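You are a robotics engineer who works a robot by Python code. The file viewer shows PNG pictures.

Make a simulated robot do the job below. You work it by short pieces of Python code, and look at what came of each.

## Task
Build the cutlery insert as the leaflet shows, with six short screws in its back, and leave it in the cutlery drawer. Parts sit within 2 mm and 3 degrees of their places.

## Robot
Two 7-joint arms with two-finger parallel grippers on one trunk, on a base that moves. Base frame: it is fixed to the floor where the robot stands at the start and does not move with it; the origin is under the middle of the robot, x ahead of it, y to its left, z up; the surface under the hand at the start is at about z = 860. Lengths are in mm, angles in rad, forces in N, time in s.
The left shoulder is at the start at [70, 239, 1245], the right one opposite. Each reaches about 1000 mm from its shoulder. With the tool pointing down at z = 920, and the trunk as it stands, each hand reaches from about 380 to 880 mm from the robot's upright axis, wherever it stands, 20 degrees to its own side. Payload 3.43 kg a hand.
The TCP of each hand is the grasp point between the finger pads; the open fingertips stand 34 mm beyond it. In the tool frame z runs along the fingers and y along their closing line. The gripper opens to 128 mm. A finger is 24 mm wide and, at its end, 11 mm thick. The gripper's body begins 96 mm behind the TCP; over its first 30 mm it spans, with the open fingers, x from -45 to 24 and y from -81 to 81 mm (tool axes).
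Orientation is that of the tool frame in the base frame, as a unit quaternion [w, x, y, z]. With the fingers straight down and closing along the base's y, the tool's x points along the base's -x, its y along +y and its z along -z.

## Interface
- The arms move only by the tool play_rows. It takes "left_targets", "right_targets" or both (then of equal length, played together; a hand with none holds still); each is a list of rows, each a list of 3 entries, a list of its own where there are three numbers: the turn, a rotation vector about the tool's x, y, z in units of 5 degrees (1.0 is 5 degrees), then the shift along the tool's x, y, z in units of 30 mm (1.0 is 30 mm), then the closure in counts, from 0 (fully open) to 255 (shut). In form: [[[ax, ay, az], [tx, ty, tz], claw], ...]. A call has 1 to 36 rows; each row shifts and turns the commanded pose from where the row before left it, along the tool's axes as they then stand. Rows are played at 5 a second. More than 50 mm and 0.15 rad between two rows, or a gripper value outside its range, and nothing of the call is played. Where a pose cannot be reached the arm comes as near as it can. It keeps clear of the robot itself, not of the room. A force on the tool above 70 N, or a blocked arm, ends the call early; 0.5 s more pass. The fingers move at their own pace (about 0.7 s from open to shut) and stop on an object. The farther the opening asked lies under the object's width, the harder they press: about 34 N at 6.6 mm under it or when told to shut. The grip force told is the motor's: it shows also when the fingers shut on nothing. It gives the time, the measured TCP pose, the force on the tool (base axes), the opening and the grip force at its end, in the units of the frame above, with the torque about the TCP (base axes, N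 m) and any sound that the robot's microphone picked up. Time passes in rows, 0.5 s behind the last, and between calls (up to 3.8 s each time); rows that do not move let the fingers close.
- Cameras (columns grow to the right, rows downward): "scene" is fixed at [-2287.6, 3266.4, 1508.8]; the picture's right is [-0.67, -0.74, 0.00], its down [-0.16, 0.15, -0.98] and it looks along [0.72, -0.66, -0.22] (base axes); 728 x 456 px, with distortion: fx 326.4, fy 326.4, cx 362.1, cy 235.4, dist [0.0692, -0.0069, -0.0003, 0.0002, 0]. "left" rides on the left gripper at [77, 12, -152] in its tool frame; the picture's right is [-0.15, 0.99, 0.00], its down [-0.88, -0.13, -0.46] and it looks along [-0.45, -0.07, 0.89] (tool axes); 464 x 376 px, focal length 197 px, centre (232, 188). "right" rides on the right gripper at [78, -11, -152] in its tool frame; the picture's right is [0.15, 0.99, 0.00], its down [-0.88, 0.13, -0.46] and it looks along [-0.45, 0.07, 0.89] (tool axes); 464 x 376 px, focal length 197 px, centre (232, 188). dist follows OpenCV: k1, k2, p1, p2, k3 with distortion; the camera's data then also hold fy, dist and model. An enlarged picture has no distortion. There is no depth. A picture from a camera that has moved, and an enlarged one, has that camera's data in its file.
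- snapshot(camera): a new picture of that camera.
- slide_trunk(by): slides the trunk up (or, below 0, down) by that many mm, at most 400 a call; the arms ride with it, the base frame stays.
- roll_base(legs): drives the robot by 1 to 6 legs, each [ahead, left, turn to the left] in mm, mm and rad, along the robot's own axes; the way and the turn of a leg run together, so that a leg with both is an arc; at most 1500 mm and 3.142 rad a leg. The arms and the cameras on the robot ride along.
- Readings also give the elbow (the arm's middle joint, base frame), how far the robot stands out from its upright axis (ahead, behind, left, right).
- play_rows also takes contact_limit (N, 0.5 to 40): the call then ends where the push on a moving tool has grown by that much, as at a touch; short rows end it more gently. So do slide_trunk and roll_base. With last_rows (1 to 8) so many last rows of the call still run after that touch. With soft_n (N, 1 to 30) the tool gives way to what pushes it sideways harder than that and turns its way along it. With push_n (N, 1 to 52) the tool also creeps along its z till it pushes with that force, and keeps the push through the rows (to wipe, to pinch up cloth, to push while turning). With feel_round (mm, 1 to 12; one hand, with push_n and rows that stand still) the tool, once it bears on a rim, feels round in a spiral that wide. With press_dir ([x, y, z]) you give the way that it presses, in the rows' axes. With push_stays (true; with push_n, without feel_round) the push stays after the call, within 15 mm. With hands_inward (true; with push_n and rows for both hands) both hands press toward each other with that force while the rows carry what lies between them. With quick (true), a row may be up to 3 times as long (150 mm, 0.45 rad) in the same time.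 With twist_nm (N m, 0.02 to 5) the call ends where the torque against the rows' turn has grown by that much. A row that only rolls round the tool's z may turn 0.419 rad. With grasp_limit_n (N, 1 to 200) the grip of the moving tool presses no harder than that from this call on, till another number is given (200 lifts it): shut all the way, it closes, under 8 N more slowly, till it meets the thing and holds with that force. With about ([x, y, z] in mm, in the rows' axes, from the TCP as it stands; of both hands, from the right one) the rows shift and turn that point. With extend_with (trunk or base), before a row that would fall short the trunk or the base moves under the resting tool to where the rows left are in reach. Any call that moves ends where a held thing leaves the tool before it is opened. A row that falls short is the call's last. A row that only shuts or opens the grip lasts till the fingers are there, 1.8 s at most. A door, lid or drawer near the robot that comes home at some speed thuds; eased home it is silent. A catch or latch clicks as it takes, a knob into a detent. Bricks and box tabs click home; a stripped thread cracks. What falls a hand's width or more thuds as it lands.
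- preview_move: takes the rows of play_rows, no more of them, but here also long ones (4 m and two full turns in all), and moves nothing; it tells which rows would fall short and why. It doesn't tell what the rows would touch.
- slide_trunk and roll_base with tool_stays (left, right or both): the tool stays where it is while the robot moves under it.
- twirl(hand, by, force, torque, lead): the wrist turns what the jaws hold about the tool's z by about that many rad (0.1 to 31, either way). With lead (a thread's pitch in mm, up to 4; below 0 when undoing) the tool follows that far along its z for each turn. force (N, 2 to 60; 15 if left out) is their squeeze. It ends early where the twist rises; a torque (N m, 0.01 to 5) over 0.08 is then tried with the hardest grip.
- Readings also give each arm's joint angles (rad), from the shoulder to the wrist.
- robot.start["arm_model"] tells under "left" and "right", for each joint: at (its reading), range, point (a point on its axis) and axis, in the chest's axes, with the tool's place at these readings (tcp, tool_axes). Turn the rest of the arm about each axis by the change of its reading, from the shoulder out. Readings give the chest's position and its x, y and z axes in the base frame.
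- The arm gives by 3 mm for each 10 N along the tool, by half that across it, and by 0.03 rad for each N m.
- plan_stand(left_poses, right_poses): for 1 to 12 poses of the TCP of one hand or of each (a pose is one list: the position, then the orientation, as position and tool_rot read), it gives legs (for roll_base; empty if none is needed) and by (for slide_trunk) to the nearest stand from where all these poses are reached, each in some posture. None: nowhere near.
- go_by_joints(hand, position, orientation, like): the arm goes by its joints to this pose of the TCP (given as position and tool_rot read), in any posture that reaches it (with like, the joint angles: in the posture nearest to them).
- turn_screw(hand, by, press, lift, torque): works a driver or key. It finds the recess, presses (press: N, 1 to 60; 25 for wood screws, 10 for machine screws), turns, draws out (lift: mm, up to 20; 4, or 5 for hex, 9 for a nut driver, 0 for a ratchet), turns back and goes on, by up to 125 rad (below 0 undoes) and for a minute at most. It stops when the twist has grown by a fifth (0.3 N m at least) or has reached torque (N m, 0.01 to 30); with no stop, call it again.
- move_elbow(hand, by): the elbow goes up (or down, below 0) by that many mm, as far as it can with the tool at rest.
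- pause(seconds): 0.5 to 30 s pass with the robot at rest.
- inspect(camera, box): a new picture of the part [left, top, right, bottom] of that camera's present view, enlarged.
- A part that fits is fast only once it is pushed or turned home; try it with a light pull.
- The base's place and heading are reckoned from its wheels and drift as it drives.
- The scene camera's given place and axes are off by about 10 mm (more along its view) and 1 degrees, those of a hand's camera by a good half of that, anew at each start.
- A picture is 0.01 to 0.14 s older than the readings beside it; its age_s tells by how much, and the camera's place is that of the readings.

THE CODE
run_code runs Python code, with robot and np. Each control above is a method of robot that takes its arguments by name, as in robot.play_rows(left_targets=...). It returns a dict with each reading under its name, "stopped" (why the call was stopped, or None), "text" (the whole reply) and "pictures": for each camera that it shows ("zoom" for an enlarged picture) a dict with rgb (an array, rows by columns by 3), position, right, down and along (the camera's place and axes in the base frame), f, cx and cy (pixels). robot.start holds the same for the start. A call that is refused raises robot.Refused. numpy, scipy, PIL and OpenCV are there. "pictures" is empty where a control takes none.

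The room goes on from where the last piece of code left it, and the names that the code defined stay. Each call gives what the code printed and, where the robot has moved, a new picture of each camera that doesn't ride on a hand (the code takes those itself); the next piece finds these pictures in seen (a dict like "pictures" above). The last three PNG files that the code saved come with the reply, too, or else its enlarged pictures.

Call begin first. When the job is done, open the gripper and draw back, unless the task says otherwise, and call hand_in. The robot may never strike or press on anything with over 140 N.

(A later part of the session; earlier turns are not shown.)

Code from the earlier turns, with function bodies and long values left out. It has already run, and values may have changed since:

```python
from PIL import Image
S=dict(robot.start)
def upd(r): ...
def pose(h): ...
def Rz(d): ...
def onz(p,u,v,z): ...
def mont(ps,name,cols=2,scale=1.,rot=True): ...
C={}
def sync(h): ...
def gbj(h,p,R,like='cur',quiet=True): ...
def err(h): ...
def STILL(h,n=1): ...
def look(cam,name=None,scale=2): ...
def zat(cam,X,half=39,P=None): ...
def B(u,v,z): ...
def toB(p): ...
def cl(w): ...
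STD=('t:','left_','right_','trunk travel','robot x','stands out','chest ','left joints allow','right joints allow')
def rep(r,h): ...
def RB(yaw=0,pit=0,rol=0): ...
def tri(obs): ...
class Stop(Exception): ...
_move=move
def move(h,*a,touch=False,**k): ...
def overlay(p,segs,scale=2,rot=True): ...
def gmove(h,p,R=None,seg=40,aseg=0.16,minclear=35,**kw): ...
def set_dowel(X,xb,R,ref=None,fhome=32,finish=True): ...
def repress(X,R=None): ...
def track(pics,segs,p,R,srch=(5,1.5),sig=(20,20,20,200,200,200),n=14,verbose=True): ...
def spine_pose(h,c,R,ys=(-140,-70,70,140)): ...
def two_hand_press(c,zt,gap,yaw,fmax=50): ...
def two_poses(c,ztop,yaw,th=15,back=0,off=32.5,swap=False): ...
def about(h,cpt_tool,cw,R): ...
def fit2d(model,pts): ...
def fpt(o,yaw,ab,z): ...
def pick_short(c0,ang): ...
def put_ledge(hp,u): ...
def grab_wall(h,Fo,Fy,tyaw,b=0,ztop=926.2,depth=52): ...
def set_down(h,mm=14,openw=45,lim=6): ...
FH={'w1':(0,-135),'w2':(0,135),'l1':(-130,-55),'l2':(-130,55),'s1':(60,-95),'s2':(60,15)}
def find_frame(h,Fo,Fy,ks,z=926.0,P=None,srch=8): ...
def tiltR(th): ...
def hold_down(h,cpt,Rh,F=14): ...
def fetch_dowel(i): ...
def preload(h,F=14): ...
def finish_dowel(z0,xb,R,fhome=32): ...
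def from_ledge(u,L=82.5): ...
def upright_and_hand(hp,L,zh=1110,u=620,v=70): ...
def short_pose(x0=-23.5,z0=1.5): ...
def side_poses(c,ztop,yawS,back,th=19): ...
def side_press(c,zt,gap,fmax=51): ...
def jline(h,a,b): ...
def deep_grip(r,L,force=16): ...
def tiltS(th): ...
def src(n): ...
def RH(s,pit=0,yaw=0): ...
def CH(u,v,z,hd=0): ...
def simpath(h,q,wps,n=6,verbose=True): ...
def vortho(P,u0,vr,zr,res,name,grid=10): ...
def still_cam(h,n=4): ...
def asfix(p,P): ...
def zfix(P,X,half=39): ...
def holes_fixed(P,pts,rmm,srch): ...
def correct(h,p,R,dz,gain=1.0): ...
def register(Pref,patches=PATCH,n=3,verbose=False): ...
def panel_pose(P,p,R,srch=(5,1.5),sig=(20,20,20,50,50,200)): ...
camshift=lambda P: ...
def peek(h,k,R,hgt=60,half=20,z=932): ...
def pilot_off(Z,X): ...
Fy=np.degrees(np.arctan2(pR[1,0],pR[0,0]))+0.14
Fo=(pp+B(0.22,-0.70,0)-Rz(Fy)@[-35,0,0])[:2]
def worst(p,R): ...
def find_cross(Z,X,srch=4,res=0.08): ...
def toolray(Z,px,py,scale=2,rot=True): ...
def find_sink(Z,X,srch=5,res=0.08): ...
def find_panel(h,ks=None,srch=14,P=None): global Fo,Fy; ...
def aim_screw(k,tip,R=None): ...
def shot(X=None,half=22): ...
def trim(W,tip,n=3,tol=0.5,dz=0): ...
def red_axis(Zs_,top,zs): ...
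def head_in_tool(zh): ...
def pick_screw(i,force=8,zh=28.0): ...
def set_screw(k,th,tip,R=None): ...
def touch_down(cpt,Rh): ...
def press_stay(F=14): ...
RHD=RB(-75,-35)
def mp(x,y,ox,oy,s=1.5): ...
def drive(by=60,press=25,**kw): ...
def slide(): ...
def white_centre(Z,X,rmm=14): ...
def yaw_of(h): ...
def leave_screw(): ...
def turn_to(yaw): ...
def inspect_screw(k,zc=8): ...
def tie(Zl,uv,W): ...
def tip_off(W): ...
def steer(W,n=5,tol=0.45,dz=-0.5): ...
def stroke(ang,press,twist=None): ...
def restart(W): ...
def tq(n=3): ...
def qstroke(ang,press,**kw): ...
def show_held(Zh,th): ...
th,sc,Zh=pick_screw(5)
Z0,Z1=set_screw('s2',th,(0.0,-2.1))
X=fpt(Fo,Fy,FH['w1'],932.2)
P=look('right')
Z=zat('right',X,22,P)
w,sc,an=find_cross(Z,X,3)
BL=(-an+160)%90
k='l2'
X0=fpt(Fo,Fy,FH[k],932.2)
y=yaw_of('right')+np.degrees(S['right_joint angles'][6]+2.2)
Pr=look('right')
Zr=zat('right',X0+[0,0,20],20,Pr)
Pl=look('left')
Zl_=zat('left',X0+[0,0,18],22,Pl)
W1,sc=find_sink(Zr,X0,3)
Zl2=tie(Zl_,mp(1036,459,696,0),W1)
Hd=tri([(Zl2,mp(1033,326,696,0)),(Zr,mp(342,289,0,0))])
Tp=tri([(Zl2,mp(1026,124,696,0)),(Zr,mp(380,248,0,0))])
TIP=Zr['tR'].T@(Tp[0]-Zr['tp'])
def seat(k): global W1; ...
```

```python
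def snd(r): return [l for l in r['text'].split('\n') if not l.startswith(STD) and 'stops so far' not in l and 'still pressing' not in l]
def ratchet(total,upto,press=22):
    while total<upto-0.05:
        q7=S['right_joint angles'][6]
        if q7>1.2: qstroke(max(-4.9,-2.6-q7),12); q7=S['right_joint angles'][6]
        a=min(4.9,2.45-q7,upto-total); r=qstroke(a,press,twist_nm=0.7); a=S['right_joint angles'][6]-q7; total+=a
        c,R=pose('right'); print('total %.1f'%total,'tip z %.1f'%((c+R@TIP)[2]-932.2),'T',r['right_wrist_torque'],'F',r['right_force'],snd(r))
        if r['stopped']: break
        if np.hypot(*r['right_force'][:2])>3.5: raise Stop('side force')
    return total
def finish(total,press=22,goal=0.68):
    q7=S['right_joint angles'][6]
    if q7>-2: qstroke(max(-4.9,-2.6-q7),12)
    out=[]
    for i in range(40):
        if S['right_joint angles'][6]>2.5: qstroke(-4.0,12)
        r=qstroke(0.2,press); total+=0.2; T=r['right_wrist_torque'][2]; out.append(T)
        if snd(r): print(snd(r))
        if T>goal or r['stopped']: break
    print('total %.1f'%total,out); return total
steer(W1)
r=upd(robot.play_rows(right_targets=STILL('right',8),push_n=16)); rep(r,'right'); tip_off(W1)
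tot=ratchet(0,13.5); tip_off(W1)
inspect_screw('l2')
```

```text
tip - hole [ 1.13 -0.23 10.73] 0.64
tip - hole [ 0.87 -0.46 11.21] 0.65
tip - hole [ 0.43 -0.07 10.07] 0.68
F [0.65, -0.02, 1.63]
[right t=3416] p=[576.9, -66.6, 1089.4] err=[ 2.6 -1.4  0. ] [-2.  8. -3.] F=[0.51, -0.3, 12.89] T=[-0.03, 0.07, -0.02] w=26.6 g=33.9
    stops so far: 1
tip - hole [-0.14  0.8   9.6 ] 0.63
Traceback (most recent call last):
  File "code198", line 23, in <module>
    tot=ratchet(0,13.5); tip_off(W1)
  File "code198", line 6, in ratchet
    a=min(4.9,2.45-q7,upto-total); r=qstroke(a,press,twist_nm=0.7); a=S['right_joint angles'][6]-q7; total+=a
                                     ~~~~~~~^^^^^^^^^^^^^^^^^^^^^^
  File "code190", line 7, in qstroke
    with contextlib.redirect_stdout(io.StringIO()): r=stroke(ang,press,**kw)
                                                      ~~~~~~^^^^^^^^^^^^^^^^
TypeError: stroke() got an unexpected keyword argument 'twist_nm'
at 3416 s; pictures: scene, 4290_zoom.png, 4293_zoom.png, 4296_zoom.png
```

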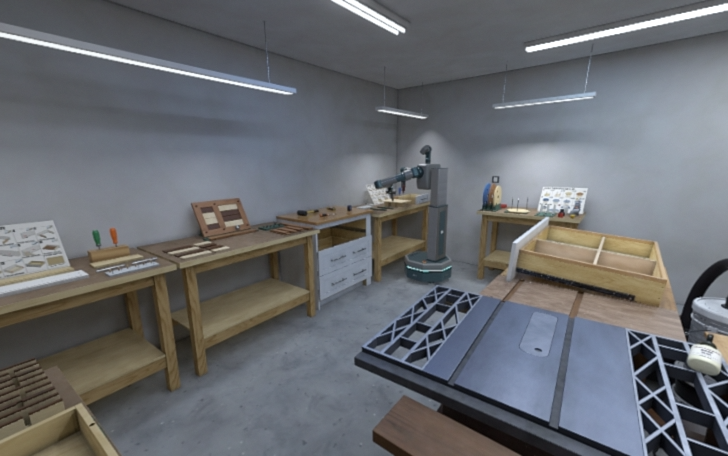

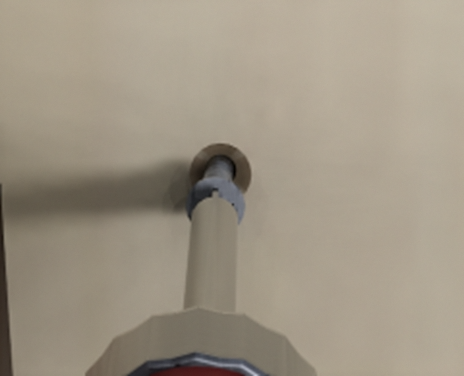

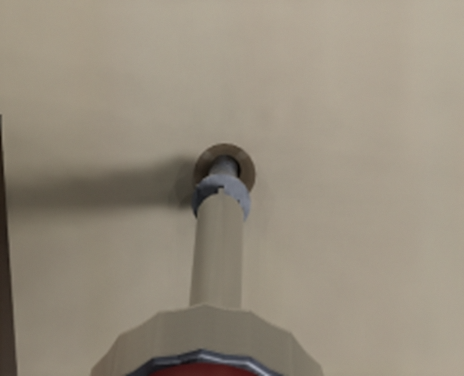

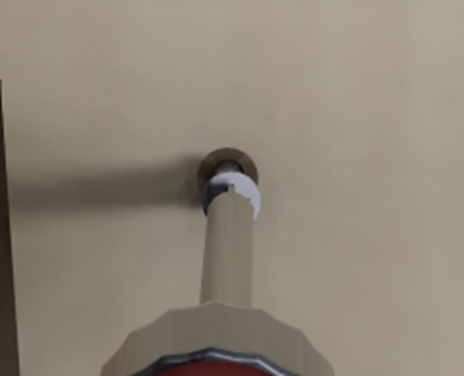

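```python
_stroke=stroke
def stroke(ang,press,twist_nm=None): return _stroke(ang,press,twist_nm)
tot=ratchet(0,13.5); tip_off(W1)
inspect_screw('l2')
```

```text
total 3.9 tip z 11.7 T [0.25, -0.12, 0.03] F [0.8, 1.6, 21.6] []
total 8.8 tip z 10.3 T [0.25, 0.25, 0.04] F [-2.1, 2.1, 20.9] []
total 13.5 tip z 11.3 T [0.28, -0.14, 0.02] F [0.1, 1.7, 19.7] []
tip - hole [ 1.58  2.6  10.72] 0.71
hole [ 554.51 -162.34  932.2 ] 0.74 tip model [ 556.12 -159.8   942.92] yaw -223.0
at 3454 s; pictures: scene, m.png
```

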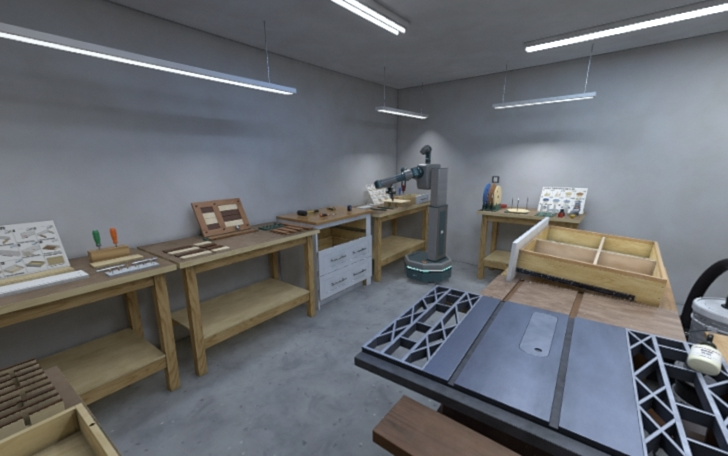

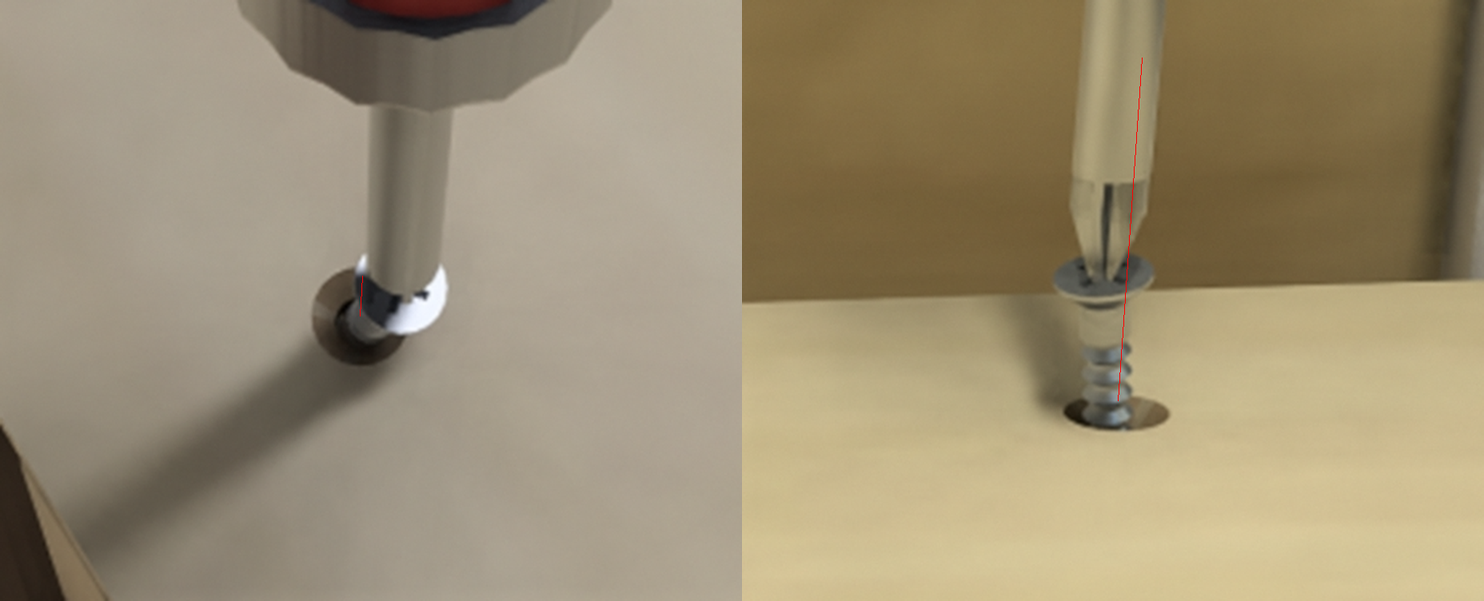

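```python
r=upd(robot.play_rows(right_targets=STILL('right',6),push_n=2)); c,R=pose('right'); C['right']=(c,R)
move('right',c+[0,0,20],R,step=3); R=RB(yaw_of('right')); gbj('right',np.array([W1[0],W1[1],932.2+34])-R@TIP,R); turn_to(-100); move('right',R=RB(-20),astep=0.14); move('right',np.array([W1[0],W1[1],932.2+34])-RB(-20)@TIP,hold=3)
X0=fpt(Fo,Fy,FH['l2'],932.2)
Pr=look('right'); Zr=zat('right',X0+[0,0,20],20,Pr); Pl=look('left'); Zl_=zat('left',X0+[0,0,18],22,Pl); slide(); print(S['left_mean force'],err('right'))
mont([Zr,Zl_],'m.png',2,1.5)
```

```text
handle top in tool (if x=0) [  0.    -0.57 -43.01]
[0.72, -0.33, 13.79] (array([ 0.6, -1.3, -1.7]), array([ 0.,  2., -3.]))
at 3466 s; pictures: scene, m.png
```

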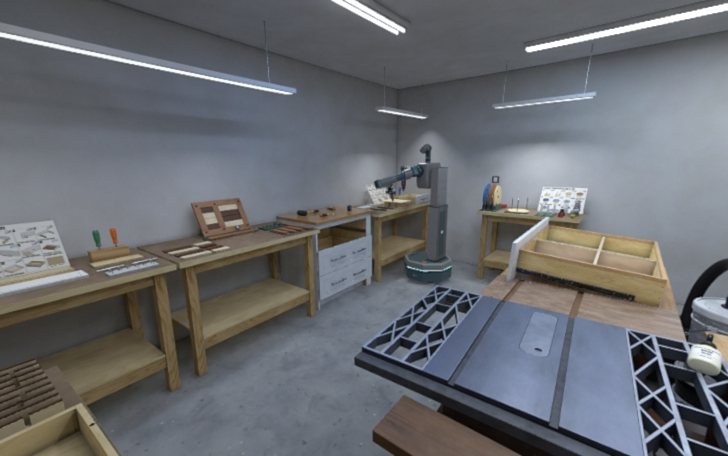

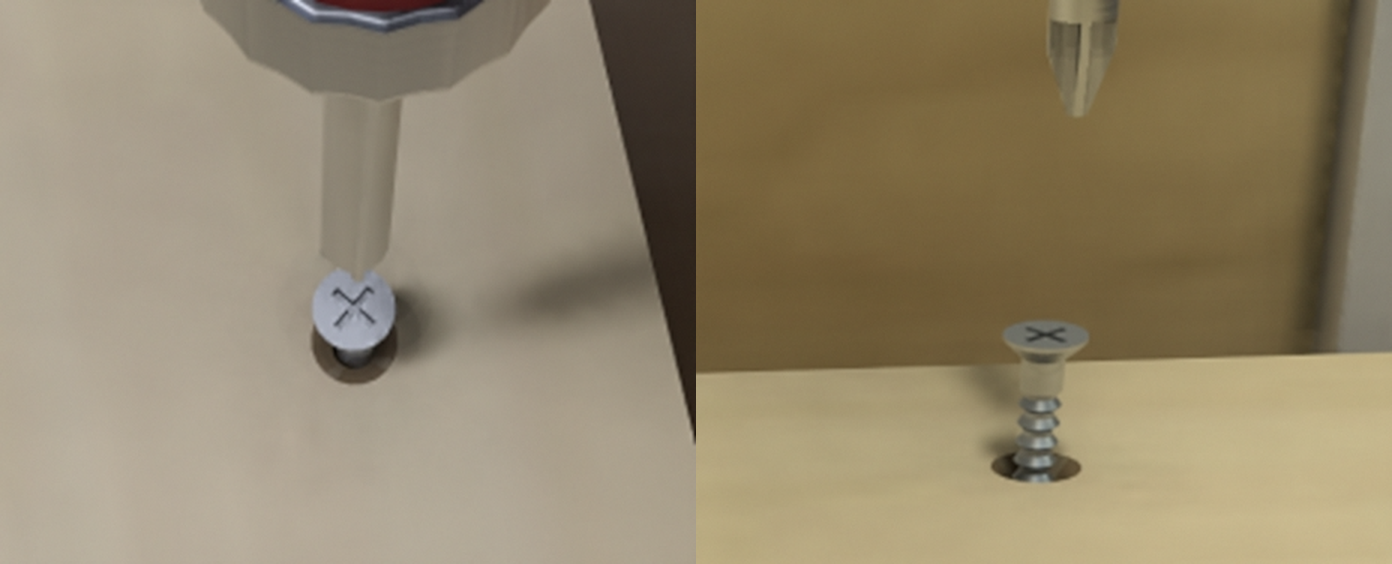

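```python
W1,sc=find_sink(Zr,X0,3); print(toB(W1).round(2),sc,toB(onz(Zr,*mp(355,342,0,0),932.2)).round(2))
Zl2=tie(Zl_,mp(1036,467,696,0),W1)
Hd=tri([(Zl2,mp(1046,334,696,0)),(Zr,mp(354,307,0,0))]); print('head - hole',toB(Hd[0]-W1).round(2),Hd[1])
Tp=tri([(Zl2,mp(1078,115,696,0)),(Zr,mp(354,266,0,0))]); TIP=Zr['tR'].T@(Tp[0]-Zr['tp']); print('tip - hole',toB(Tp[0]-W1).round(2),Tp[1],'in tool',TIP.round(2))
BL=10
def seat(k):
    global W1
    X0=fpt(Fo,Fy,FH[k],932.2)
    P=look('right'); Z=zat('right',X0+[0,0,10],20,P); W1,s1=find_sink(Z,X0,3); H,s2,an=find_cross(Z,W1+[0,0,13.3],4); ho=H-W1
    print('hole',toB(W1).round(1),'%.2f'%s1,'head',toB(ho).round(2),'%.2f'%s2,'recess',an)
    if s1<0.4 or s2<0.5: raise Stop('screw not found')
    y0=yaw_of('right'); q7=S['right_joint angles'][6]
    c=[(-an-BL)%90+90*j for j in range(-5,4)]; c=[y for y in c if q7-np.radians(y-y0)>-2.75]; y=max(c); R=RB(y)
    n=max(1,int(np.ceil(abs(y-y0)/70)))
    for i in range(1,n+1): Ri=RB(y0+(y-y0)*i/n); move('right',H+[0,0,14]-Ri@TIP,Ri,astep=0.12)
    move('right',H+[0,0,7]-R@TIP,R,step=3,hold=3)
    for i in range(6):
        t=tip_off(W1); d=ho-t; d[2]=0
        if np.linalg.norm(d)<0.55 and t[2]<18.5: break
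        move('right',d=d*0.6+[0,0,min(0,17-t[2])],hold=2)
    r=_move('right',d=[0,0,-12],step=0.6,contact_limit=4); t=tip_off(W1); print('bit depth %.1f'%(13.3-t[2]),'q7',S['right_joint angles'][6]); return 13.3-t[2]
dep=seat('l2'); inspect_screw('l2')
```

```text
[ 554.59 -162.9   932.2 ] 0.52941734 [ 554.46 -162.85  932.2 ]
left view shifted by [-0.44 -0.25  0.82]
head - hole [ 0.04  0.3  13.6 ] [0.03 0.03]
tip - hole [-1.3   0.86 34.72] [0.03 0.03] in tool [  2.55  -0.78 145.59]
hole [ 554.6 -163.   932.2] 0.53 head [ 0.22  0.3  13.3 ] 0.68 recess 50.0
tip - hole [-7.900e-01  2.000e-02  2.029e+01] 0.76
tip - hole [-0.84  0.2  16.78] 0.72
tip - hole [-0.1  -0.97 16.52] 0.68
tip - hole [ 0.77  0.38 17.18] 0.74
tip - hole [ 0.23  0.71 16.88] 0.74
[right t=3475] p=[575.6, -65.5, 1088.4] err=[-0.9  0.   0. ] [ 3.  3. -6.] F=[-0.3, -0.7, -0.8] T=[0.0, 0.07, -0.01] w=26.7 g=33.9
    stops so far: 1
    stopped in row 14 (right hand): the force on the tool changed by as much as was asked; the commanded pose now lies on the row's line, as far along as the tool got
tip - hole [ 0.26  1.39 10.71] 0.73
bit depth 2.6 q7 -2.196
hole [ 554.59 -162.58  932.2 ] 0.74 tip model [ 554.87 -161.25  942.91] yaw 30.0
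at 3475 s; pictures: scene, m.png
```

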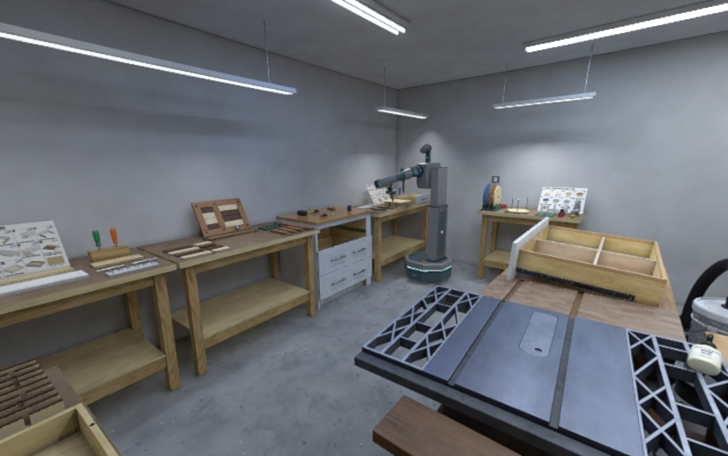

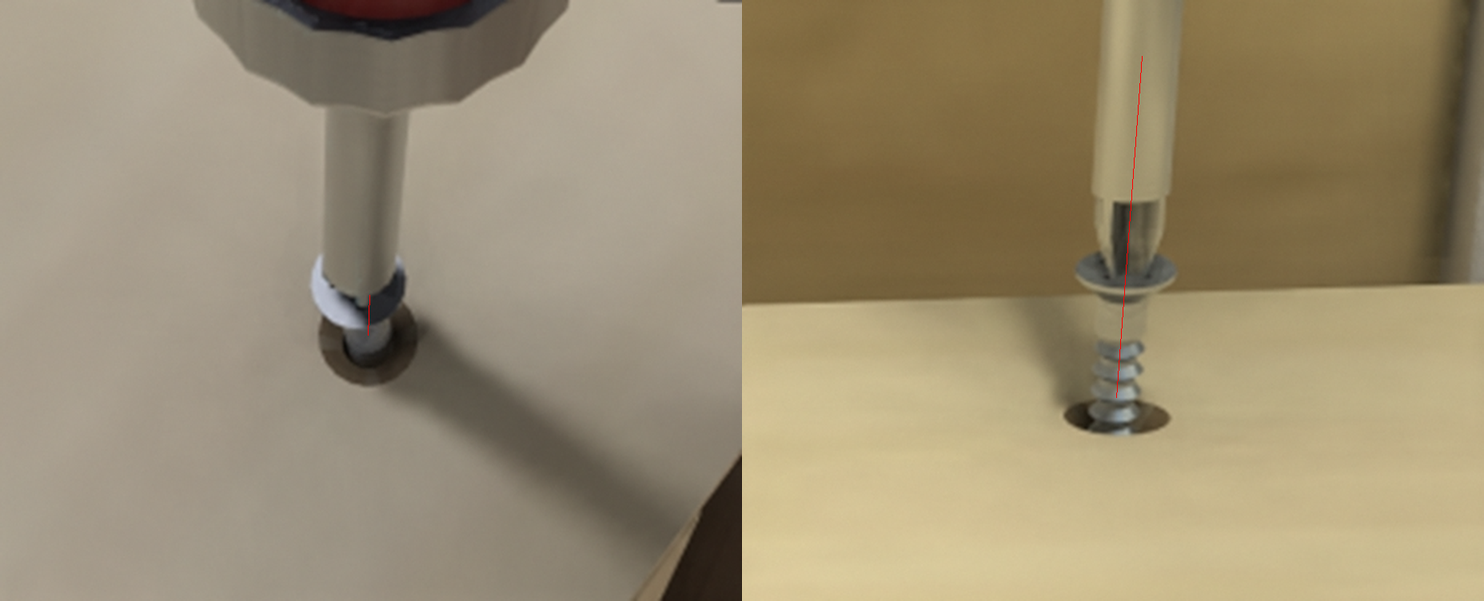

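```python
def stroke2(ang,press,shift=(0,0,0),n=None):
    n=n or max(3,int(np.ceil(abs(ang)/0.14))); p0,R0=C['right']; tip=p0+R0@TIP; shift=np.array(shift,float); rows=[]; R=R0
    for i in range(n):
        rows.append([[0,0,float(np.degrees(ang/n)/5)],[float(x) for x in R.T@shift/n/30],255]); R=R@Rz(np.degrees(ang/n))
    r=upd(robot.play_rows(right_targets=rows,push_n=press,about=[float(x) for x in TIP]))
    if r['stopped']: sync('right'); print(r['stopped'])
    else: p1=tip+shift-R@TIP; p1[2]=pose('right')[0][2]; C['right']=(p1,R)
    return r
def qtip():
    P=look('right'); Z=zat('right',W1+[0,0,8],20,P); W2,sc=find_sink(Z,W1,2.5); return Z['tp']+Z['tR']@TIP-W2
def centre(press,n=4,tol=0.55,g=0.45):
    for i in range(n):
        t=qtip(); print('   off',toB(t).round(2),'F',S['right_force'])
        if np.hypot(*t[:2])<tol: break
        stroke2(0,press,np.r_[-t[:2]*g,0])
    return t
steer(W1,4,0.6)
stroke2(0,8,n=5); centre(8,g=0.6)
stroke2(0,13,n=5); centre(13)
tot=0
for i in range(6):
    r=stroke2(0.55,13); tot+=0.55; print('turn %.1f'%tot,r['right_wrist_torque']); centre(13,3,0.8)
inspect_screw('l2')
```

```text
tip - hole [ 0.34  1.39 10.71] 0.73
tip - hole [ 0.39  0.76 11.41] 0.66
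tip - hole [ 0.13  0.21 11.79] 0.67
F [0.5, -0.04, 1.24]
   off [ 0.15 -0.02 12.  ] F [0.6, 0.4, 7.1]
   off [ 0.44  0.08 11.2 ] F [0.6, 0.3, 11.7]
turn 0.6 [-0.06, 0.1, 0.05]
   off [-0.1  -0.47 10.38] F [-1.6, 0.2, 12.9]
turn 1.1 [-0.13, 0.1, 0.05]
   off [-0.01 -0.14  9.8 ] F [-0.2, -0.9, 9.4]
turn 1.7 [-0.04, 0.13, 0.06]
   off [ 0.21 -0.4   8.45] F [-1.2, 0.0, 12.0]
turn 2.2 [0.07, 0.14, 0.08]
   off [ 0.05 -0.02  9.03] F [-0.6, 0.3, 11.6]
turn 2.8 [0.06, 0.19, 0.03]
   off [ 0.37 -0.11  8.25] F [-1.6, 0.0, 11.8]
turn 3.3 [0.11, 0.06, 0.07]
   off [ 0.69 -0.09  7.72] F [0.1, 0.9, 11.1]
hole [ 555.07 -163.62  932.2 ] 0.63 tip model [ 555.8  -163.76  939.87] yaw -159.0
at 3492 s; pictures: scene, m.png
```

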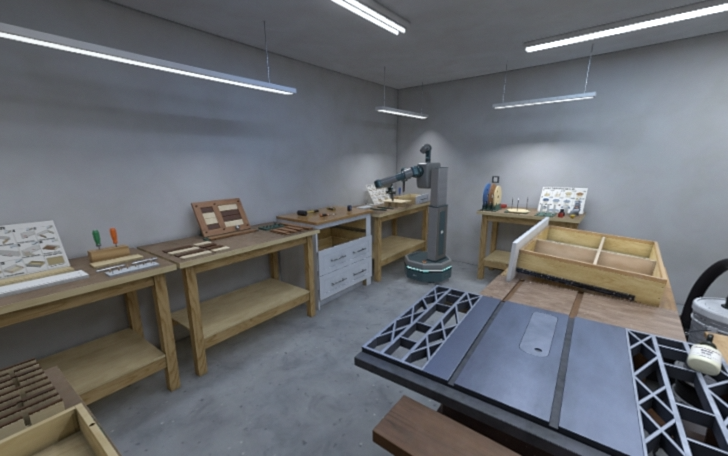

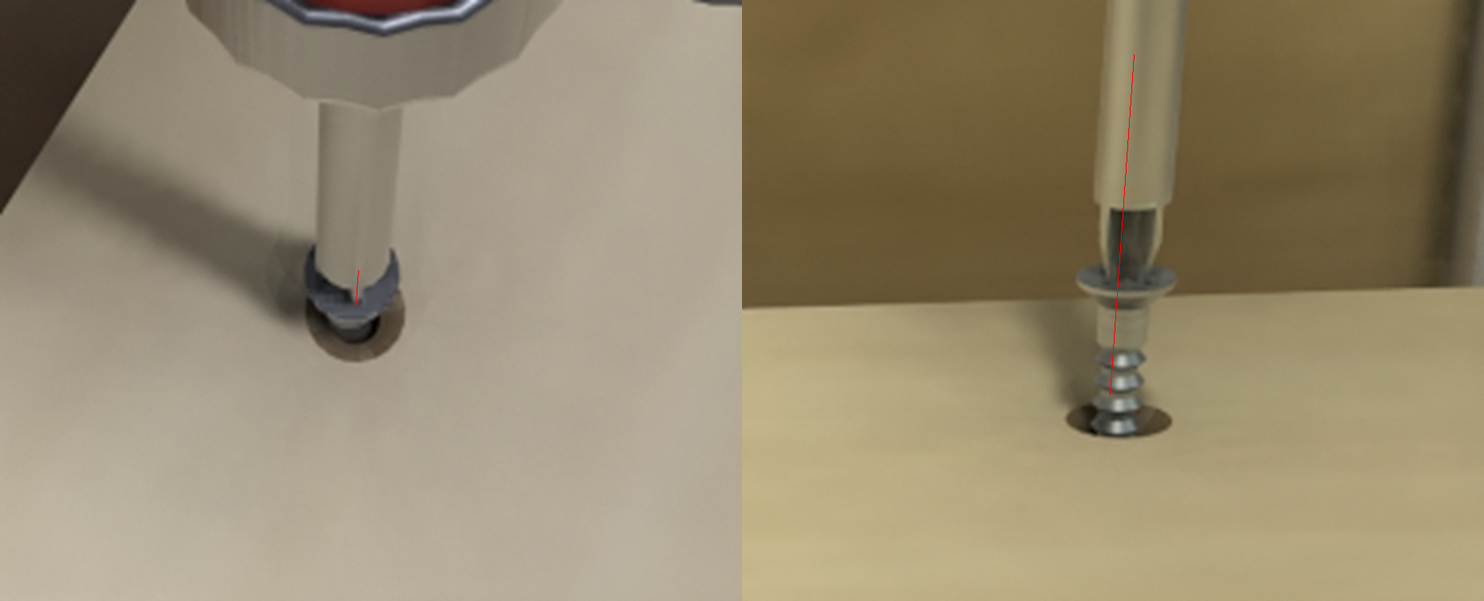

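```python
def upd_tip():
    t=slide()
    if np.isfinite(t[2]) and -70<t[2]<-25: TIP[2]=188.9+t[2]
upd_tip()
tot=ratchet(tot,9.5,15); tot=ratchet(tot,19.3,18); upd_tip(); tip_off(W1)
inspect_screw('l2',6)
```

```text
handle top in tool (if x=0) [  0.    -0.52 -44.53]
total 4.7 tip z 7.5 T [-0.02, -0.06, 0.1] F [0.4, 0.3, 12.2] []
total 9.5 tip z -0.5 T [-0.02, -0.03, 0.1] F [0.9, -0.4, 15.0] []
total 14.3 tip z -6.6 T [-0.06, 0.02, 0.08] F [0.0, -0.2, 15.9] []
total 19.2 tip z -11.3 T [-0.03, 0.07, 0.17] F [-1.2, 1.1, 16.9] []
total 19.3 tip z -13.2 T [-0.11, 0.05, 0.04] F [0.0, -0.4, 13.4] []
handle top in tool (if x=0) [nan nan nan]
tip - hole [ -0.08  -0.36 -12.92] 0.69
hole [ 554.51 -163.06  932.2 ] 0.69 tip model [ 554.45 -163.4   919.28] yaw 40.0
at 3549 s; pictures: scene, m.png
```

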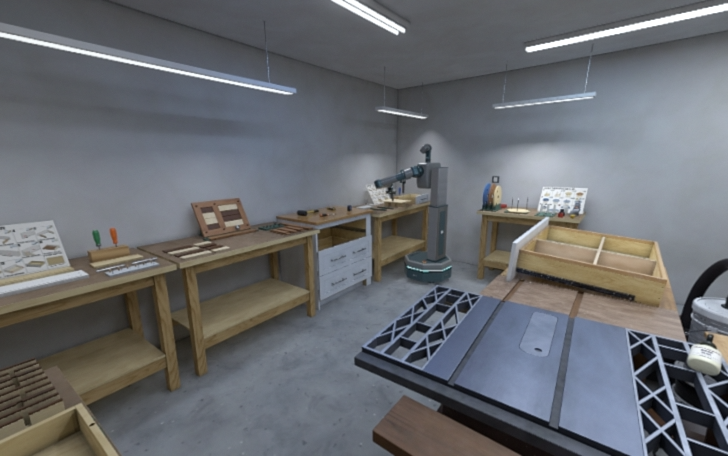

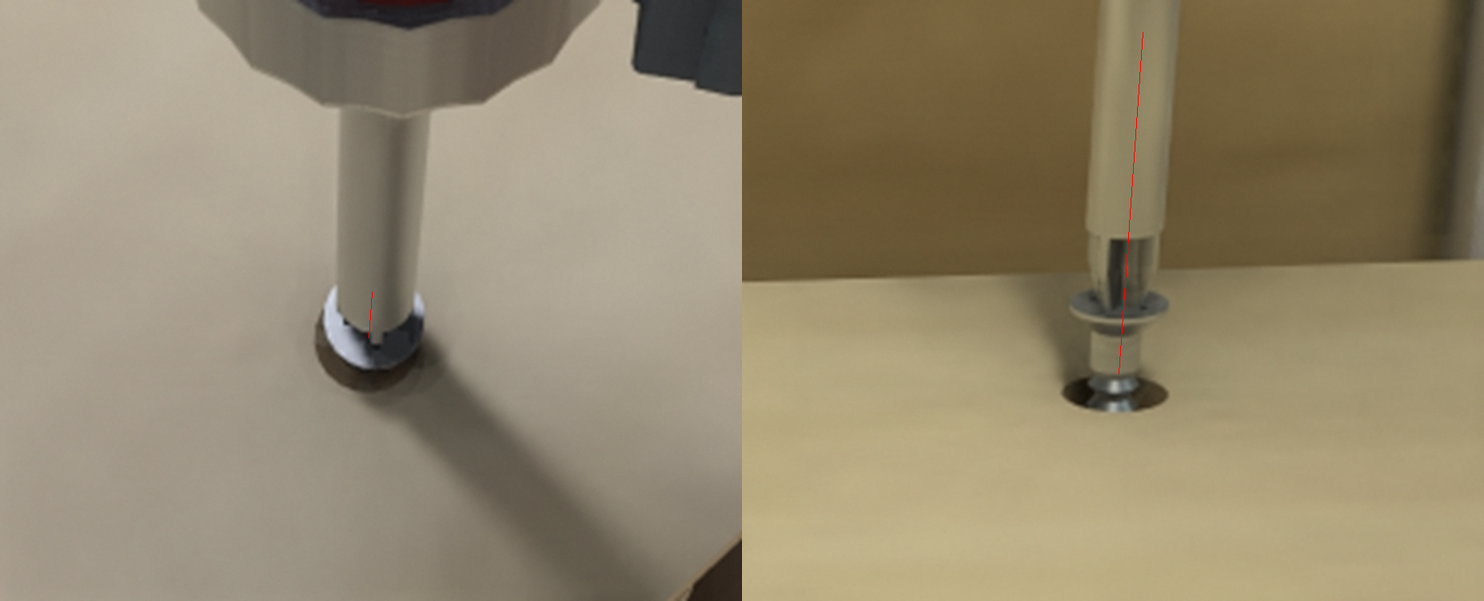

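```python
tot=ratchet(tot,29,20)
Pr=look('right');Pl=look('left'); print(S['right_width'])
inspect_screw('l2',5); mont([Image.open('m.png').copy(),Image.fromarray(np.hstack([Pr['rgb'][::-1,::-1],Pl['rgb'][::-1,::-1]])).resize((1484,601))],'m.png',1)
```

```text
total 24.1 tip z -16.2 T [-0.05, 0.08, 0.02] F [-1.2, 0.4, 15.8] []
total 28.9 tip z -20.6 T [-0.03, 0.01, 0.06] F [0.6, 0.2, 16.4] []
total 29.0 tip z -21.3 T [-0.19, 0.1, 0.0] F [-1.0, -1.8, 16.2] []
26.8
hole [ 555.39 -162.26  932.2 ] 0.67 tip model [ 555.06 -163.    911.09] yaw 37.0
at 3581 s; pictures: scene, m.png
```

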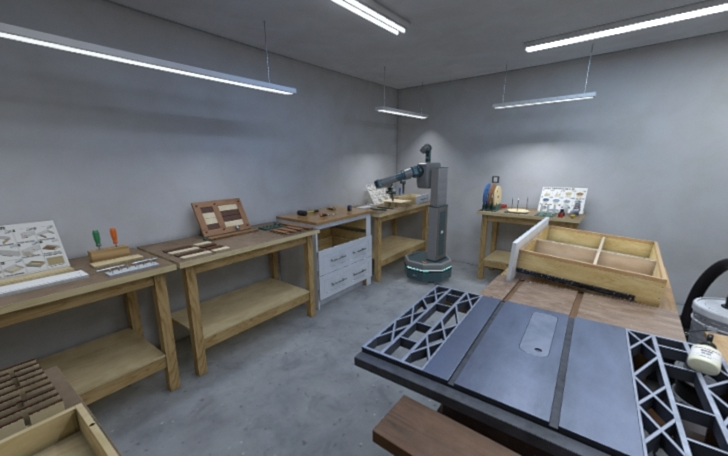

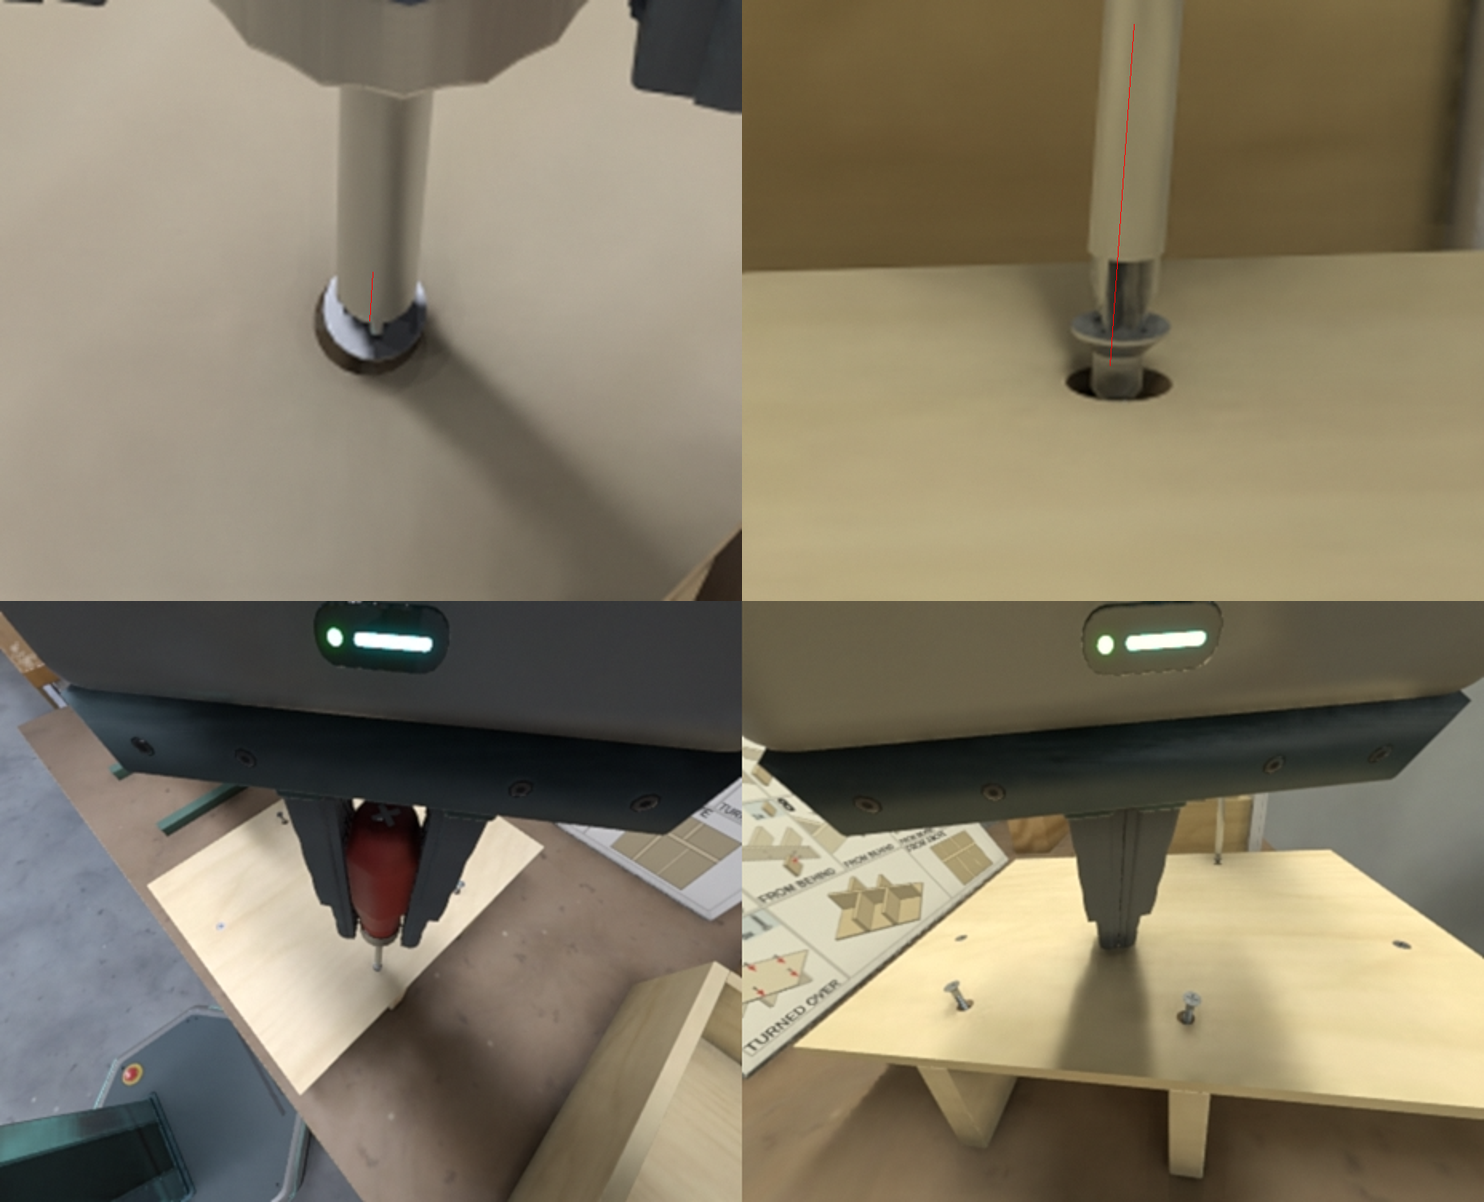

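```python
tot=ratchet(tot,43.6,20)
q7=S['right_joint angles'][6]; qstroke(-2.6-q7,12)
out=[]
for i in range(4):
    r=qstroke(0.2,20); tot+=0.2; out.append(r['right_wrist_torque'][2])
print(out,S['right_width'])
inspect_screw('l2',2)
```

```text
total 33.7 tip z -27.2 T [-0.07, 0.04, 0.27] F [-0.6, 0.4, 20.1] []
total 38.5 tip z -32.9 T [0.04, 0.06, 0.26] F [-0.9, 0.7, 18.3] []
total 43.3 tip z -41.0 T [-0.04, -0.09, 0.29] F [0.4, -0.1, 16.7] []
total 43.6 tip z -43.2 T [-0.18, 0.15, 0.08] F [-1.6, 0.0, 18.9] []
[0.03, 0.03, 0.1, 0.23] 26.8
hole [ 554.99 -162.66  932.2 ] 0.66 tip model [ 555.21 -163.05  883.33] yaw 6.0
at 3640 s; pictures: scene, m.png
```

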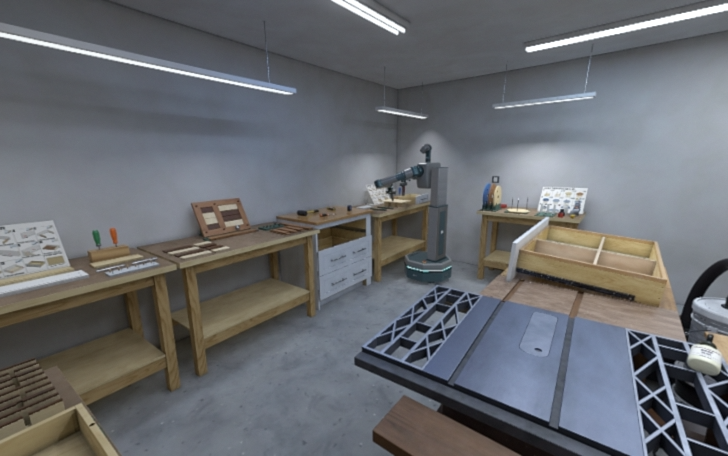

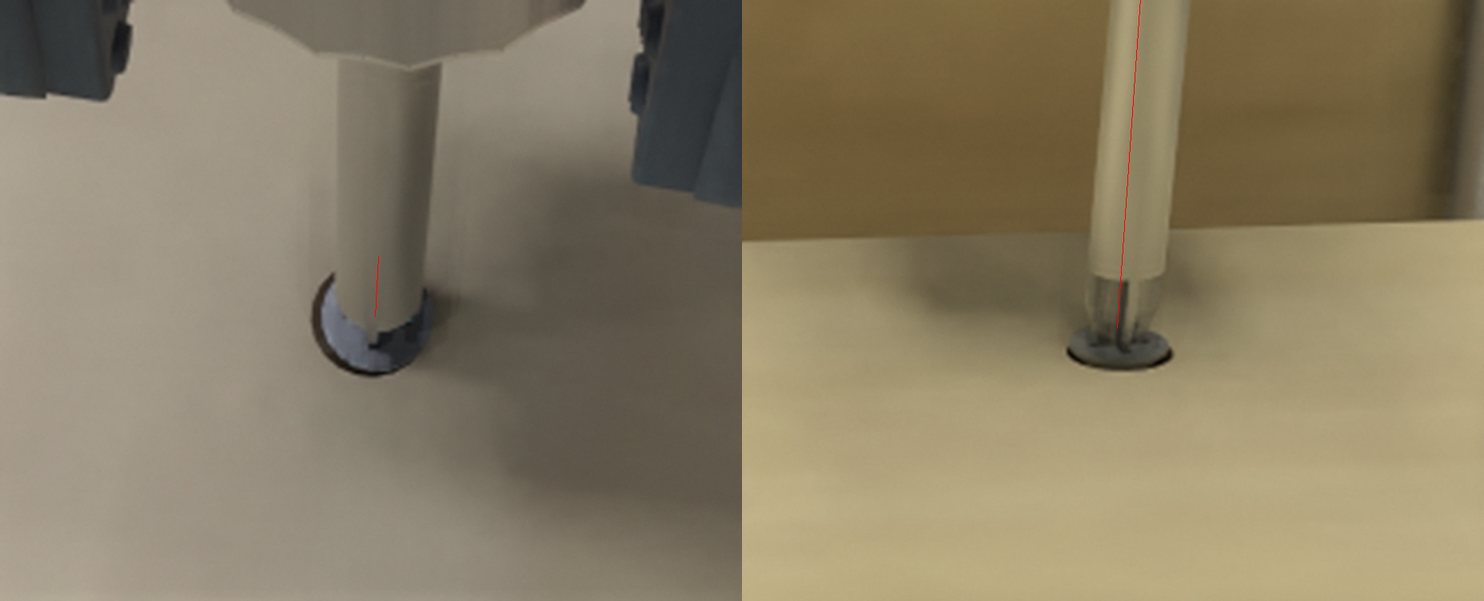

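```python
out=[]
for i in range(21):
    r=qstroke(0.2,22); tot+=0.2; T=r['right_wrist_torque'][2]; out.append((T,r['right_position'][2],r['right_width']))
    if snd(r): print(snd(r))
    if T>0.63 or r['stopped']: break
print(tot,out)
inspect_screw('l2',2)
```

```text
47.582000000000065 [(0.26, 1026.3, 26.8), (0.33, 1025.8, 26.8), (0.07, 1026.2, 26.8), (0.12, 1025.9, 26.8), (0.22, 1023.6, 26.9), (0.3, 1024.4, 26.6), (0.13, 1023.7, 26.8), (0.4, 1023.7, 26.9), (0.39, 1024.1, 26.8), (0.18, 1023.4, 26.8), (0.21, 1023.9, 26.9), (0.37, 1023.3, 26.8), (0.51, 1023.1, 26.8), (0.03, 1023.2, 27.2), (0.5, 1023.2, 27.8), (0.93, 1023.4, 28.8)]
hole [ 555.15 -162.34  932.2 ] 0.67 tip model [ 555.65 -162.17  879.12] yaw -178.0
at 3657 s; pictures: scene, m.png
```

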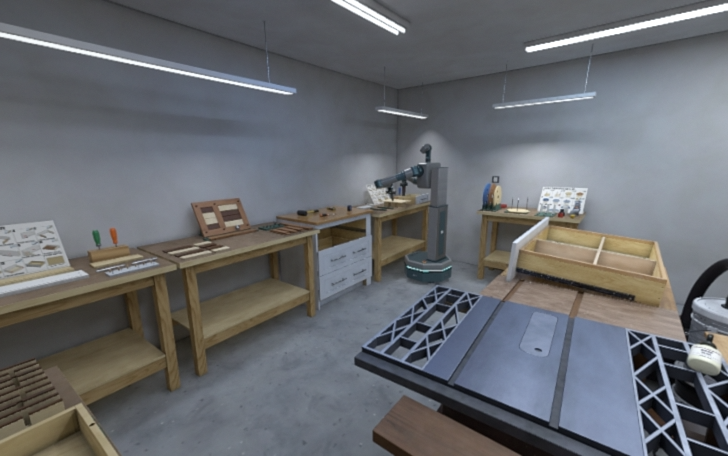

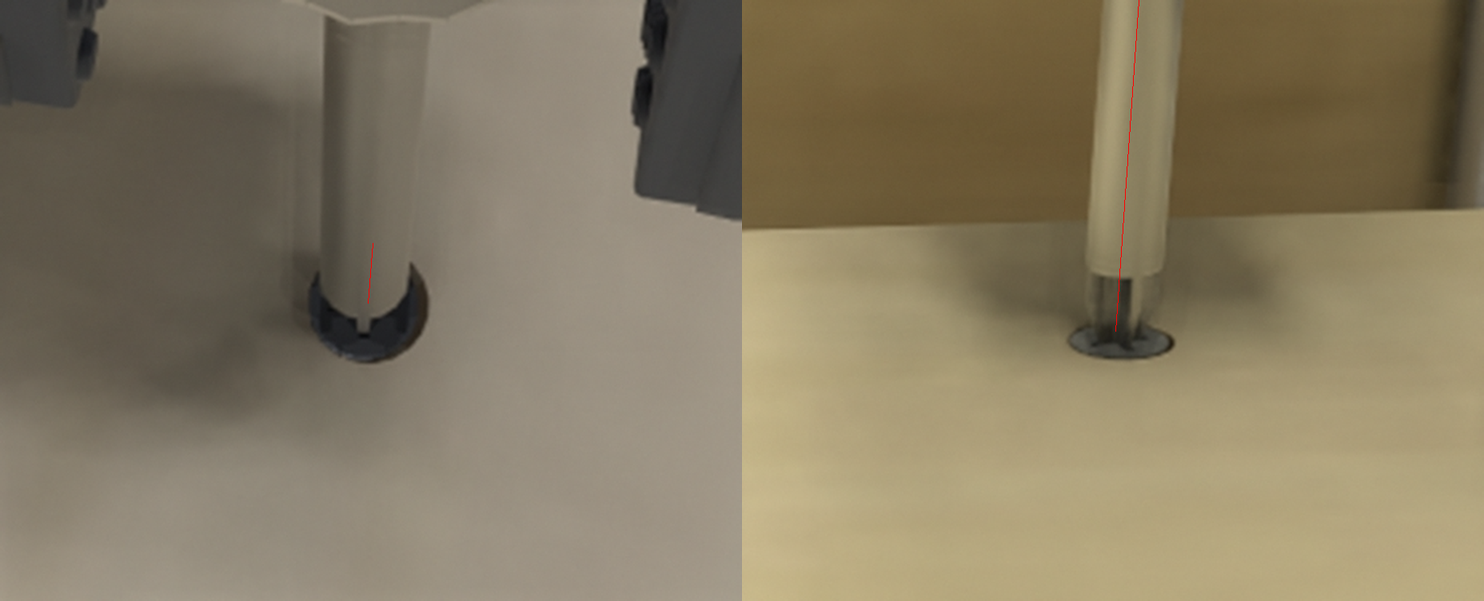

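```python
qstroke(-0.5,6); print(S['right_width']); 
r=upd(robot.play_rows(right_targets=STILL('right',5),push_n=2)); c,R=pose('right'); C['right']=(c,R); yleave=yaw_of('right')
TIP=np.array([2.0,-0.6,93.0])
move('right',c+[0,0,18],R,step=3); R=RB(yleave); gbj('right',np.array([W1[0],W1[1],932.2+24])-R@TIP,R); move('right',R=RB(-80),astep=0.14); move('right',np.array([W1[0],W1[1],932.2+22])-RB(-10)@TIP,RB(-10),hold=3)
X0=fpt(Fo,Fy,FH['l2'],932.2)
Pr=look('right'); Zr=zat('right',X0+[0,0,10],20,Pr); Pl=look('left'); Zl_=zat('left',X0+[0,0,12],22,Pl); print(S['right_width'],S['left_mean force'],err('right'))
w,sc,an=find_cross(Zr,X0,3); BL=(-an-yleave)%90; print('recess',an,sc,'blade',BL)
mont([Zr,Zl_],'m.png',2,1.5)
```

```text
27.6
26.7 [-0.85, 0.42, 14.19] (array([-1. ,  1.7,  1.1]), array([-2.,  2.,  1.]))
recess 75.0 0.5805124 blade 74.9836165850545
at 3667 s; pictures: scene, m.png
```

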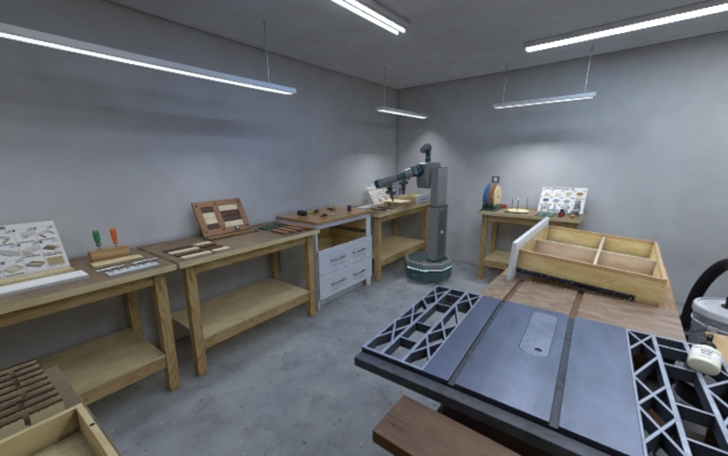

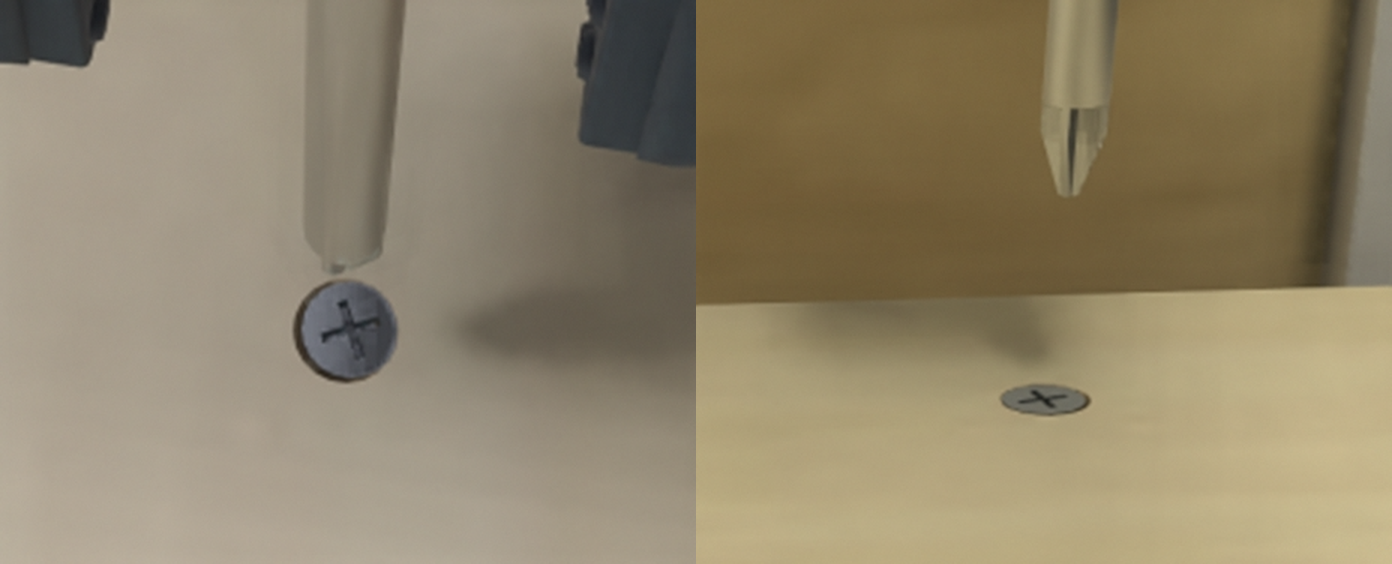

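```python
Wc=onz(Zr,*mp(346,330,0,0),932.2); Zl2=tie(Zl_,mp(1045,399,696,0),Wc)
Tp=tri([(Zl2,mp(1067,194,696,0)),(Zr,mp(341,257,0,0))]); TIP=Zr['tR'].T@(Tp[0]-Zr['tp']); print('tip - hole',toB(Tp[0]-Wc).round(2),Tp[1],'in tool',TIP.round(2))
def goto_screw(k):
    X0=fpt(Fo,Fy,FH[k],932.2); R=C['right'][1]
    move('right',d=[0,0,25],step=10); gmove('right',X0+[0,0,50]-R@TIP,R); move('right',X0+[0,0,36]-R@TIP,step=6,hold=3)
def start_screw():
    steer(W1,4,0.6)
    stroke2(0,8,n=5); centre(8,g=0.6)
    stroke2(0,13,n=5); centre(13)
    tot=0
    for i in range(6):
        r=stroke2(0.55,13); tot+=0.55; print('turn %.1f'%tot,r['right_wrist_torque']); t=centre(13,3,0.8)
        if np.hypot(*t[:2])>2: raise Stop('leans')
    return tot
goto_screw('l1'); dep=seat('l1')
def view_r(k,zc=8):
    X0=fpt(Fo,Fy,FH[k],932.2); P=look('right'); return overlay(zat('right',X0+[0,0,zc],20,P),[[W1,W1+[0,0,13.5]]],2)
mont([view_r('l1')],'m.png',1,0.8)
```

```text
left view shifted by [-0.07  0.06 -0.13]
tip - hole [-0.4   0.79 20.74] [0.1 0.1] in tool [ 1.86 -0.54 94.88]
right clear (249, 'drawer') elbow [ 509. -457. 1296.]
hole [ 665.6 -162.3  932.2] 0.68 head [ 1.9 -0.5 13.3] 0.82 recess 0.0
tip - hole [ 2.61 -0.02 18.57] 0.66
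tip - hole [ 2.28 -0.54 18.39] 0.66
[right t=3680] p=[687.9, -47.8, 1036.4] err=[1.6 1.7 0. ] [-5.  5. -7.] F=[0.1, -0.6, -0.4] T=[0.0, 0.07, 0.03] w=26.7 g=33.7
    stops so far: 1
    stopped in row 18 (right hand): the force on the tool changed by as much as was asked; the commanded pose now lies on the row's line, as far along as the tool got
tip - hole [2.56 0.13 9.88] 0.67
bit depth 3.4 q7 -2.231
at 3680 s; pictures: scene, m.png
```

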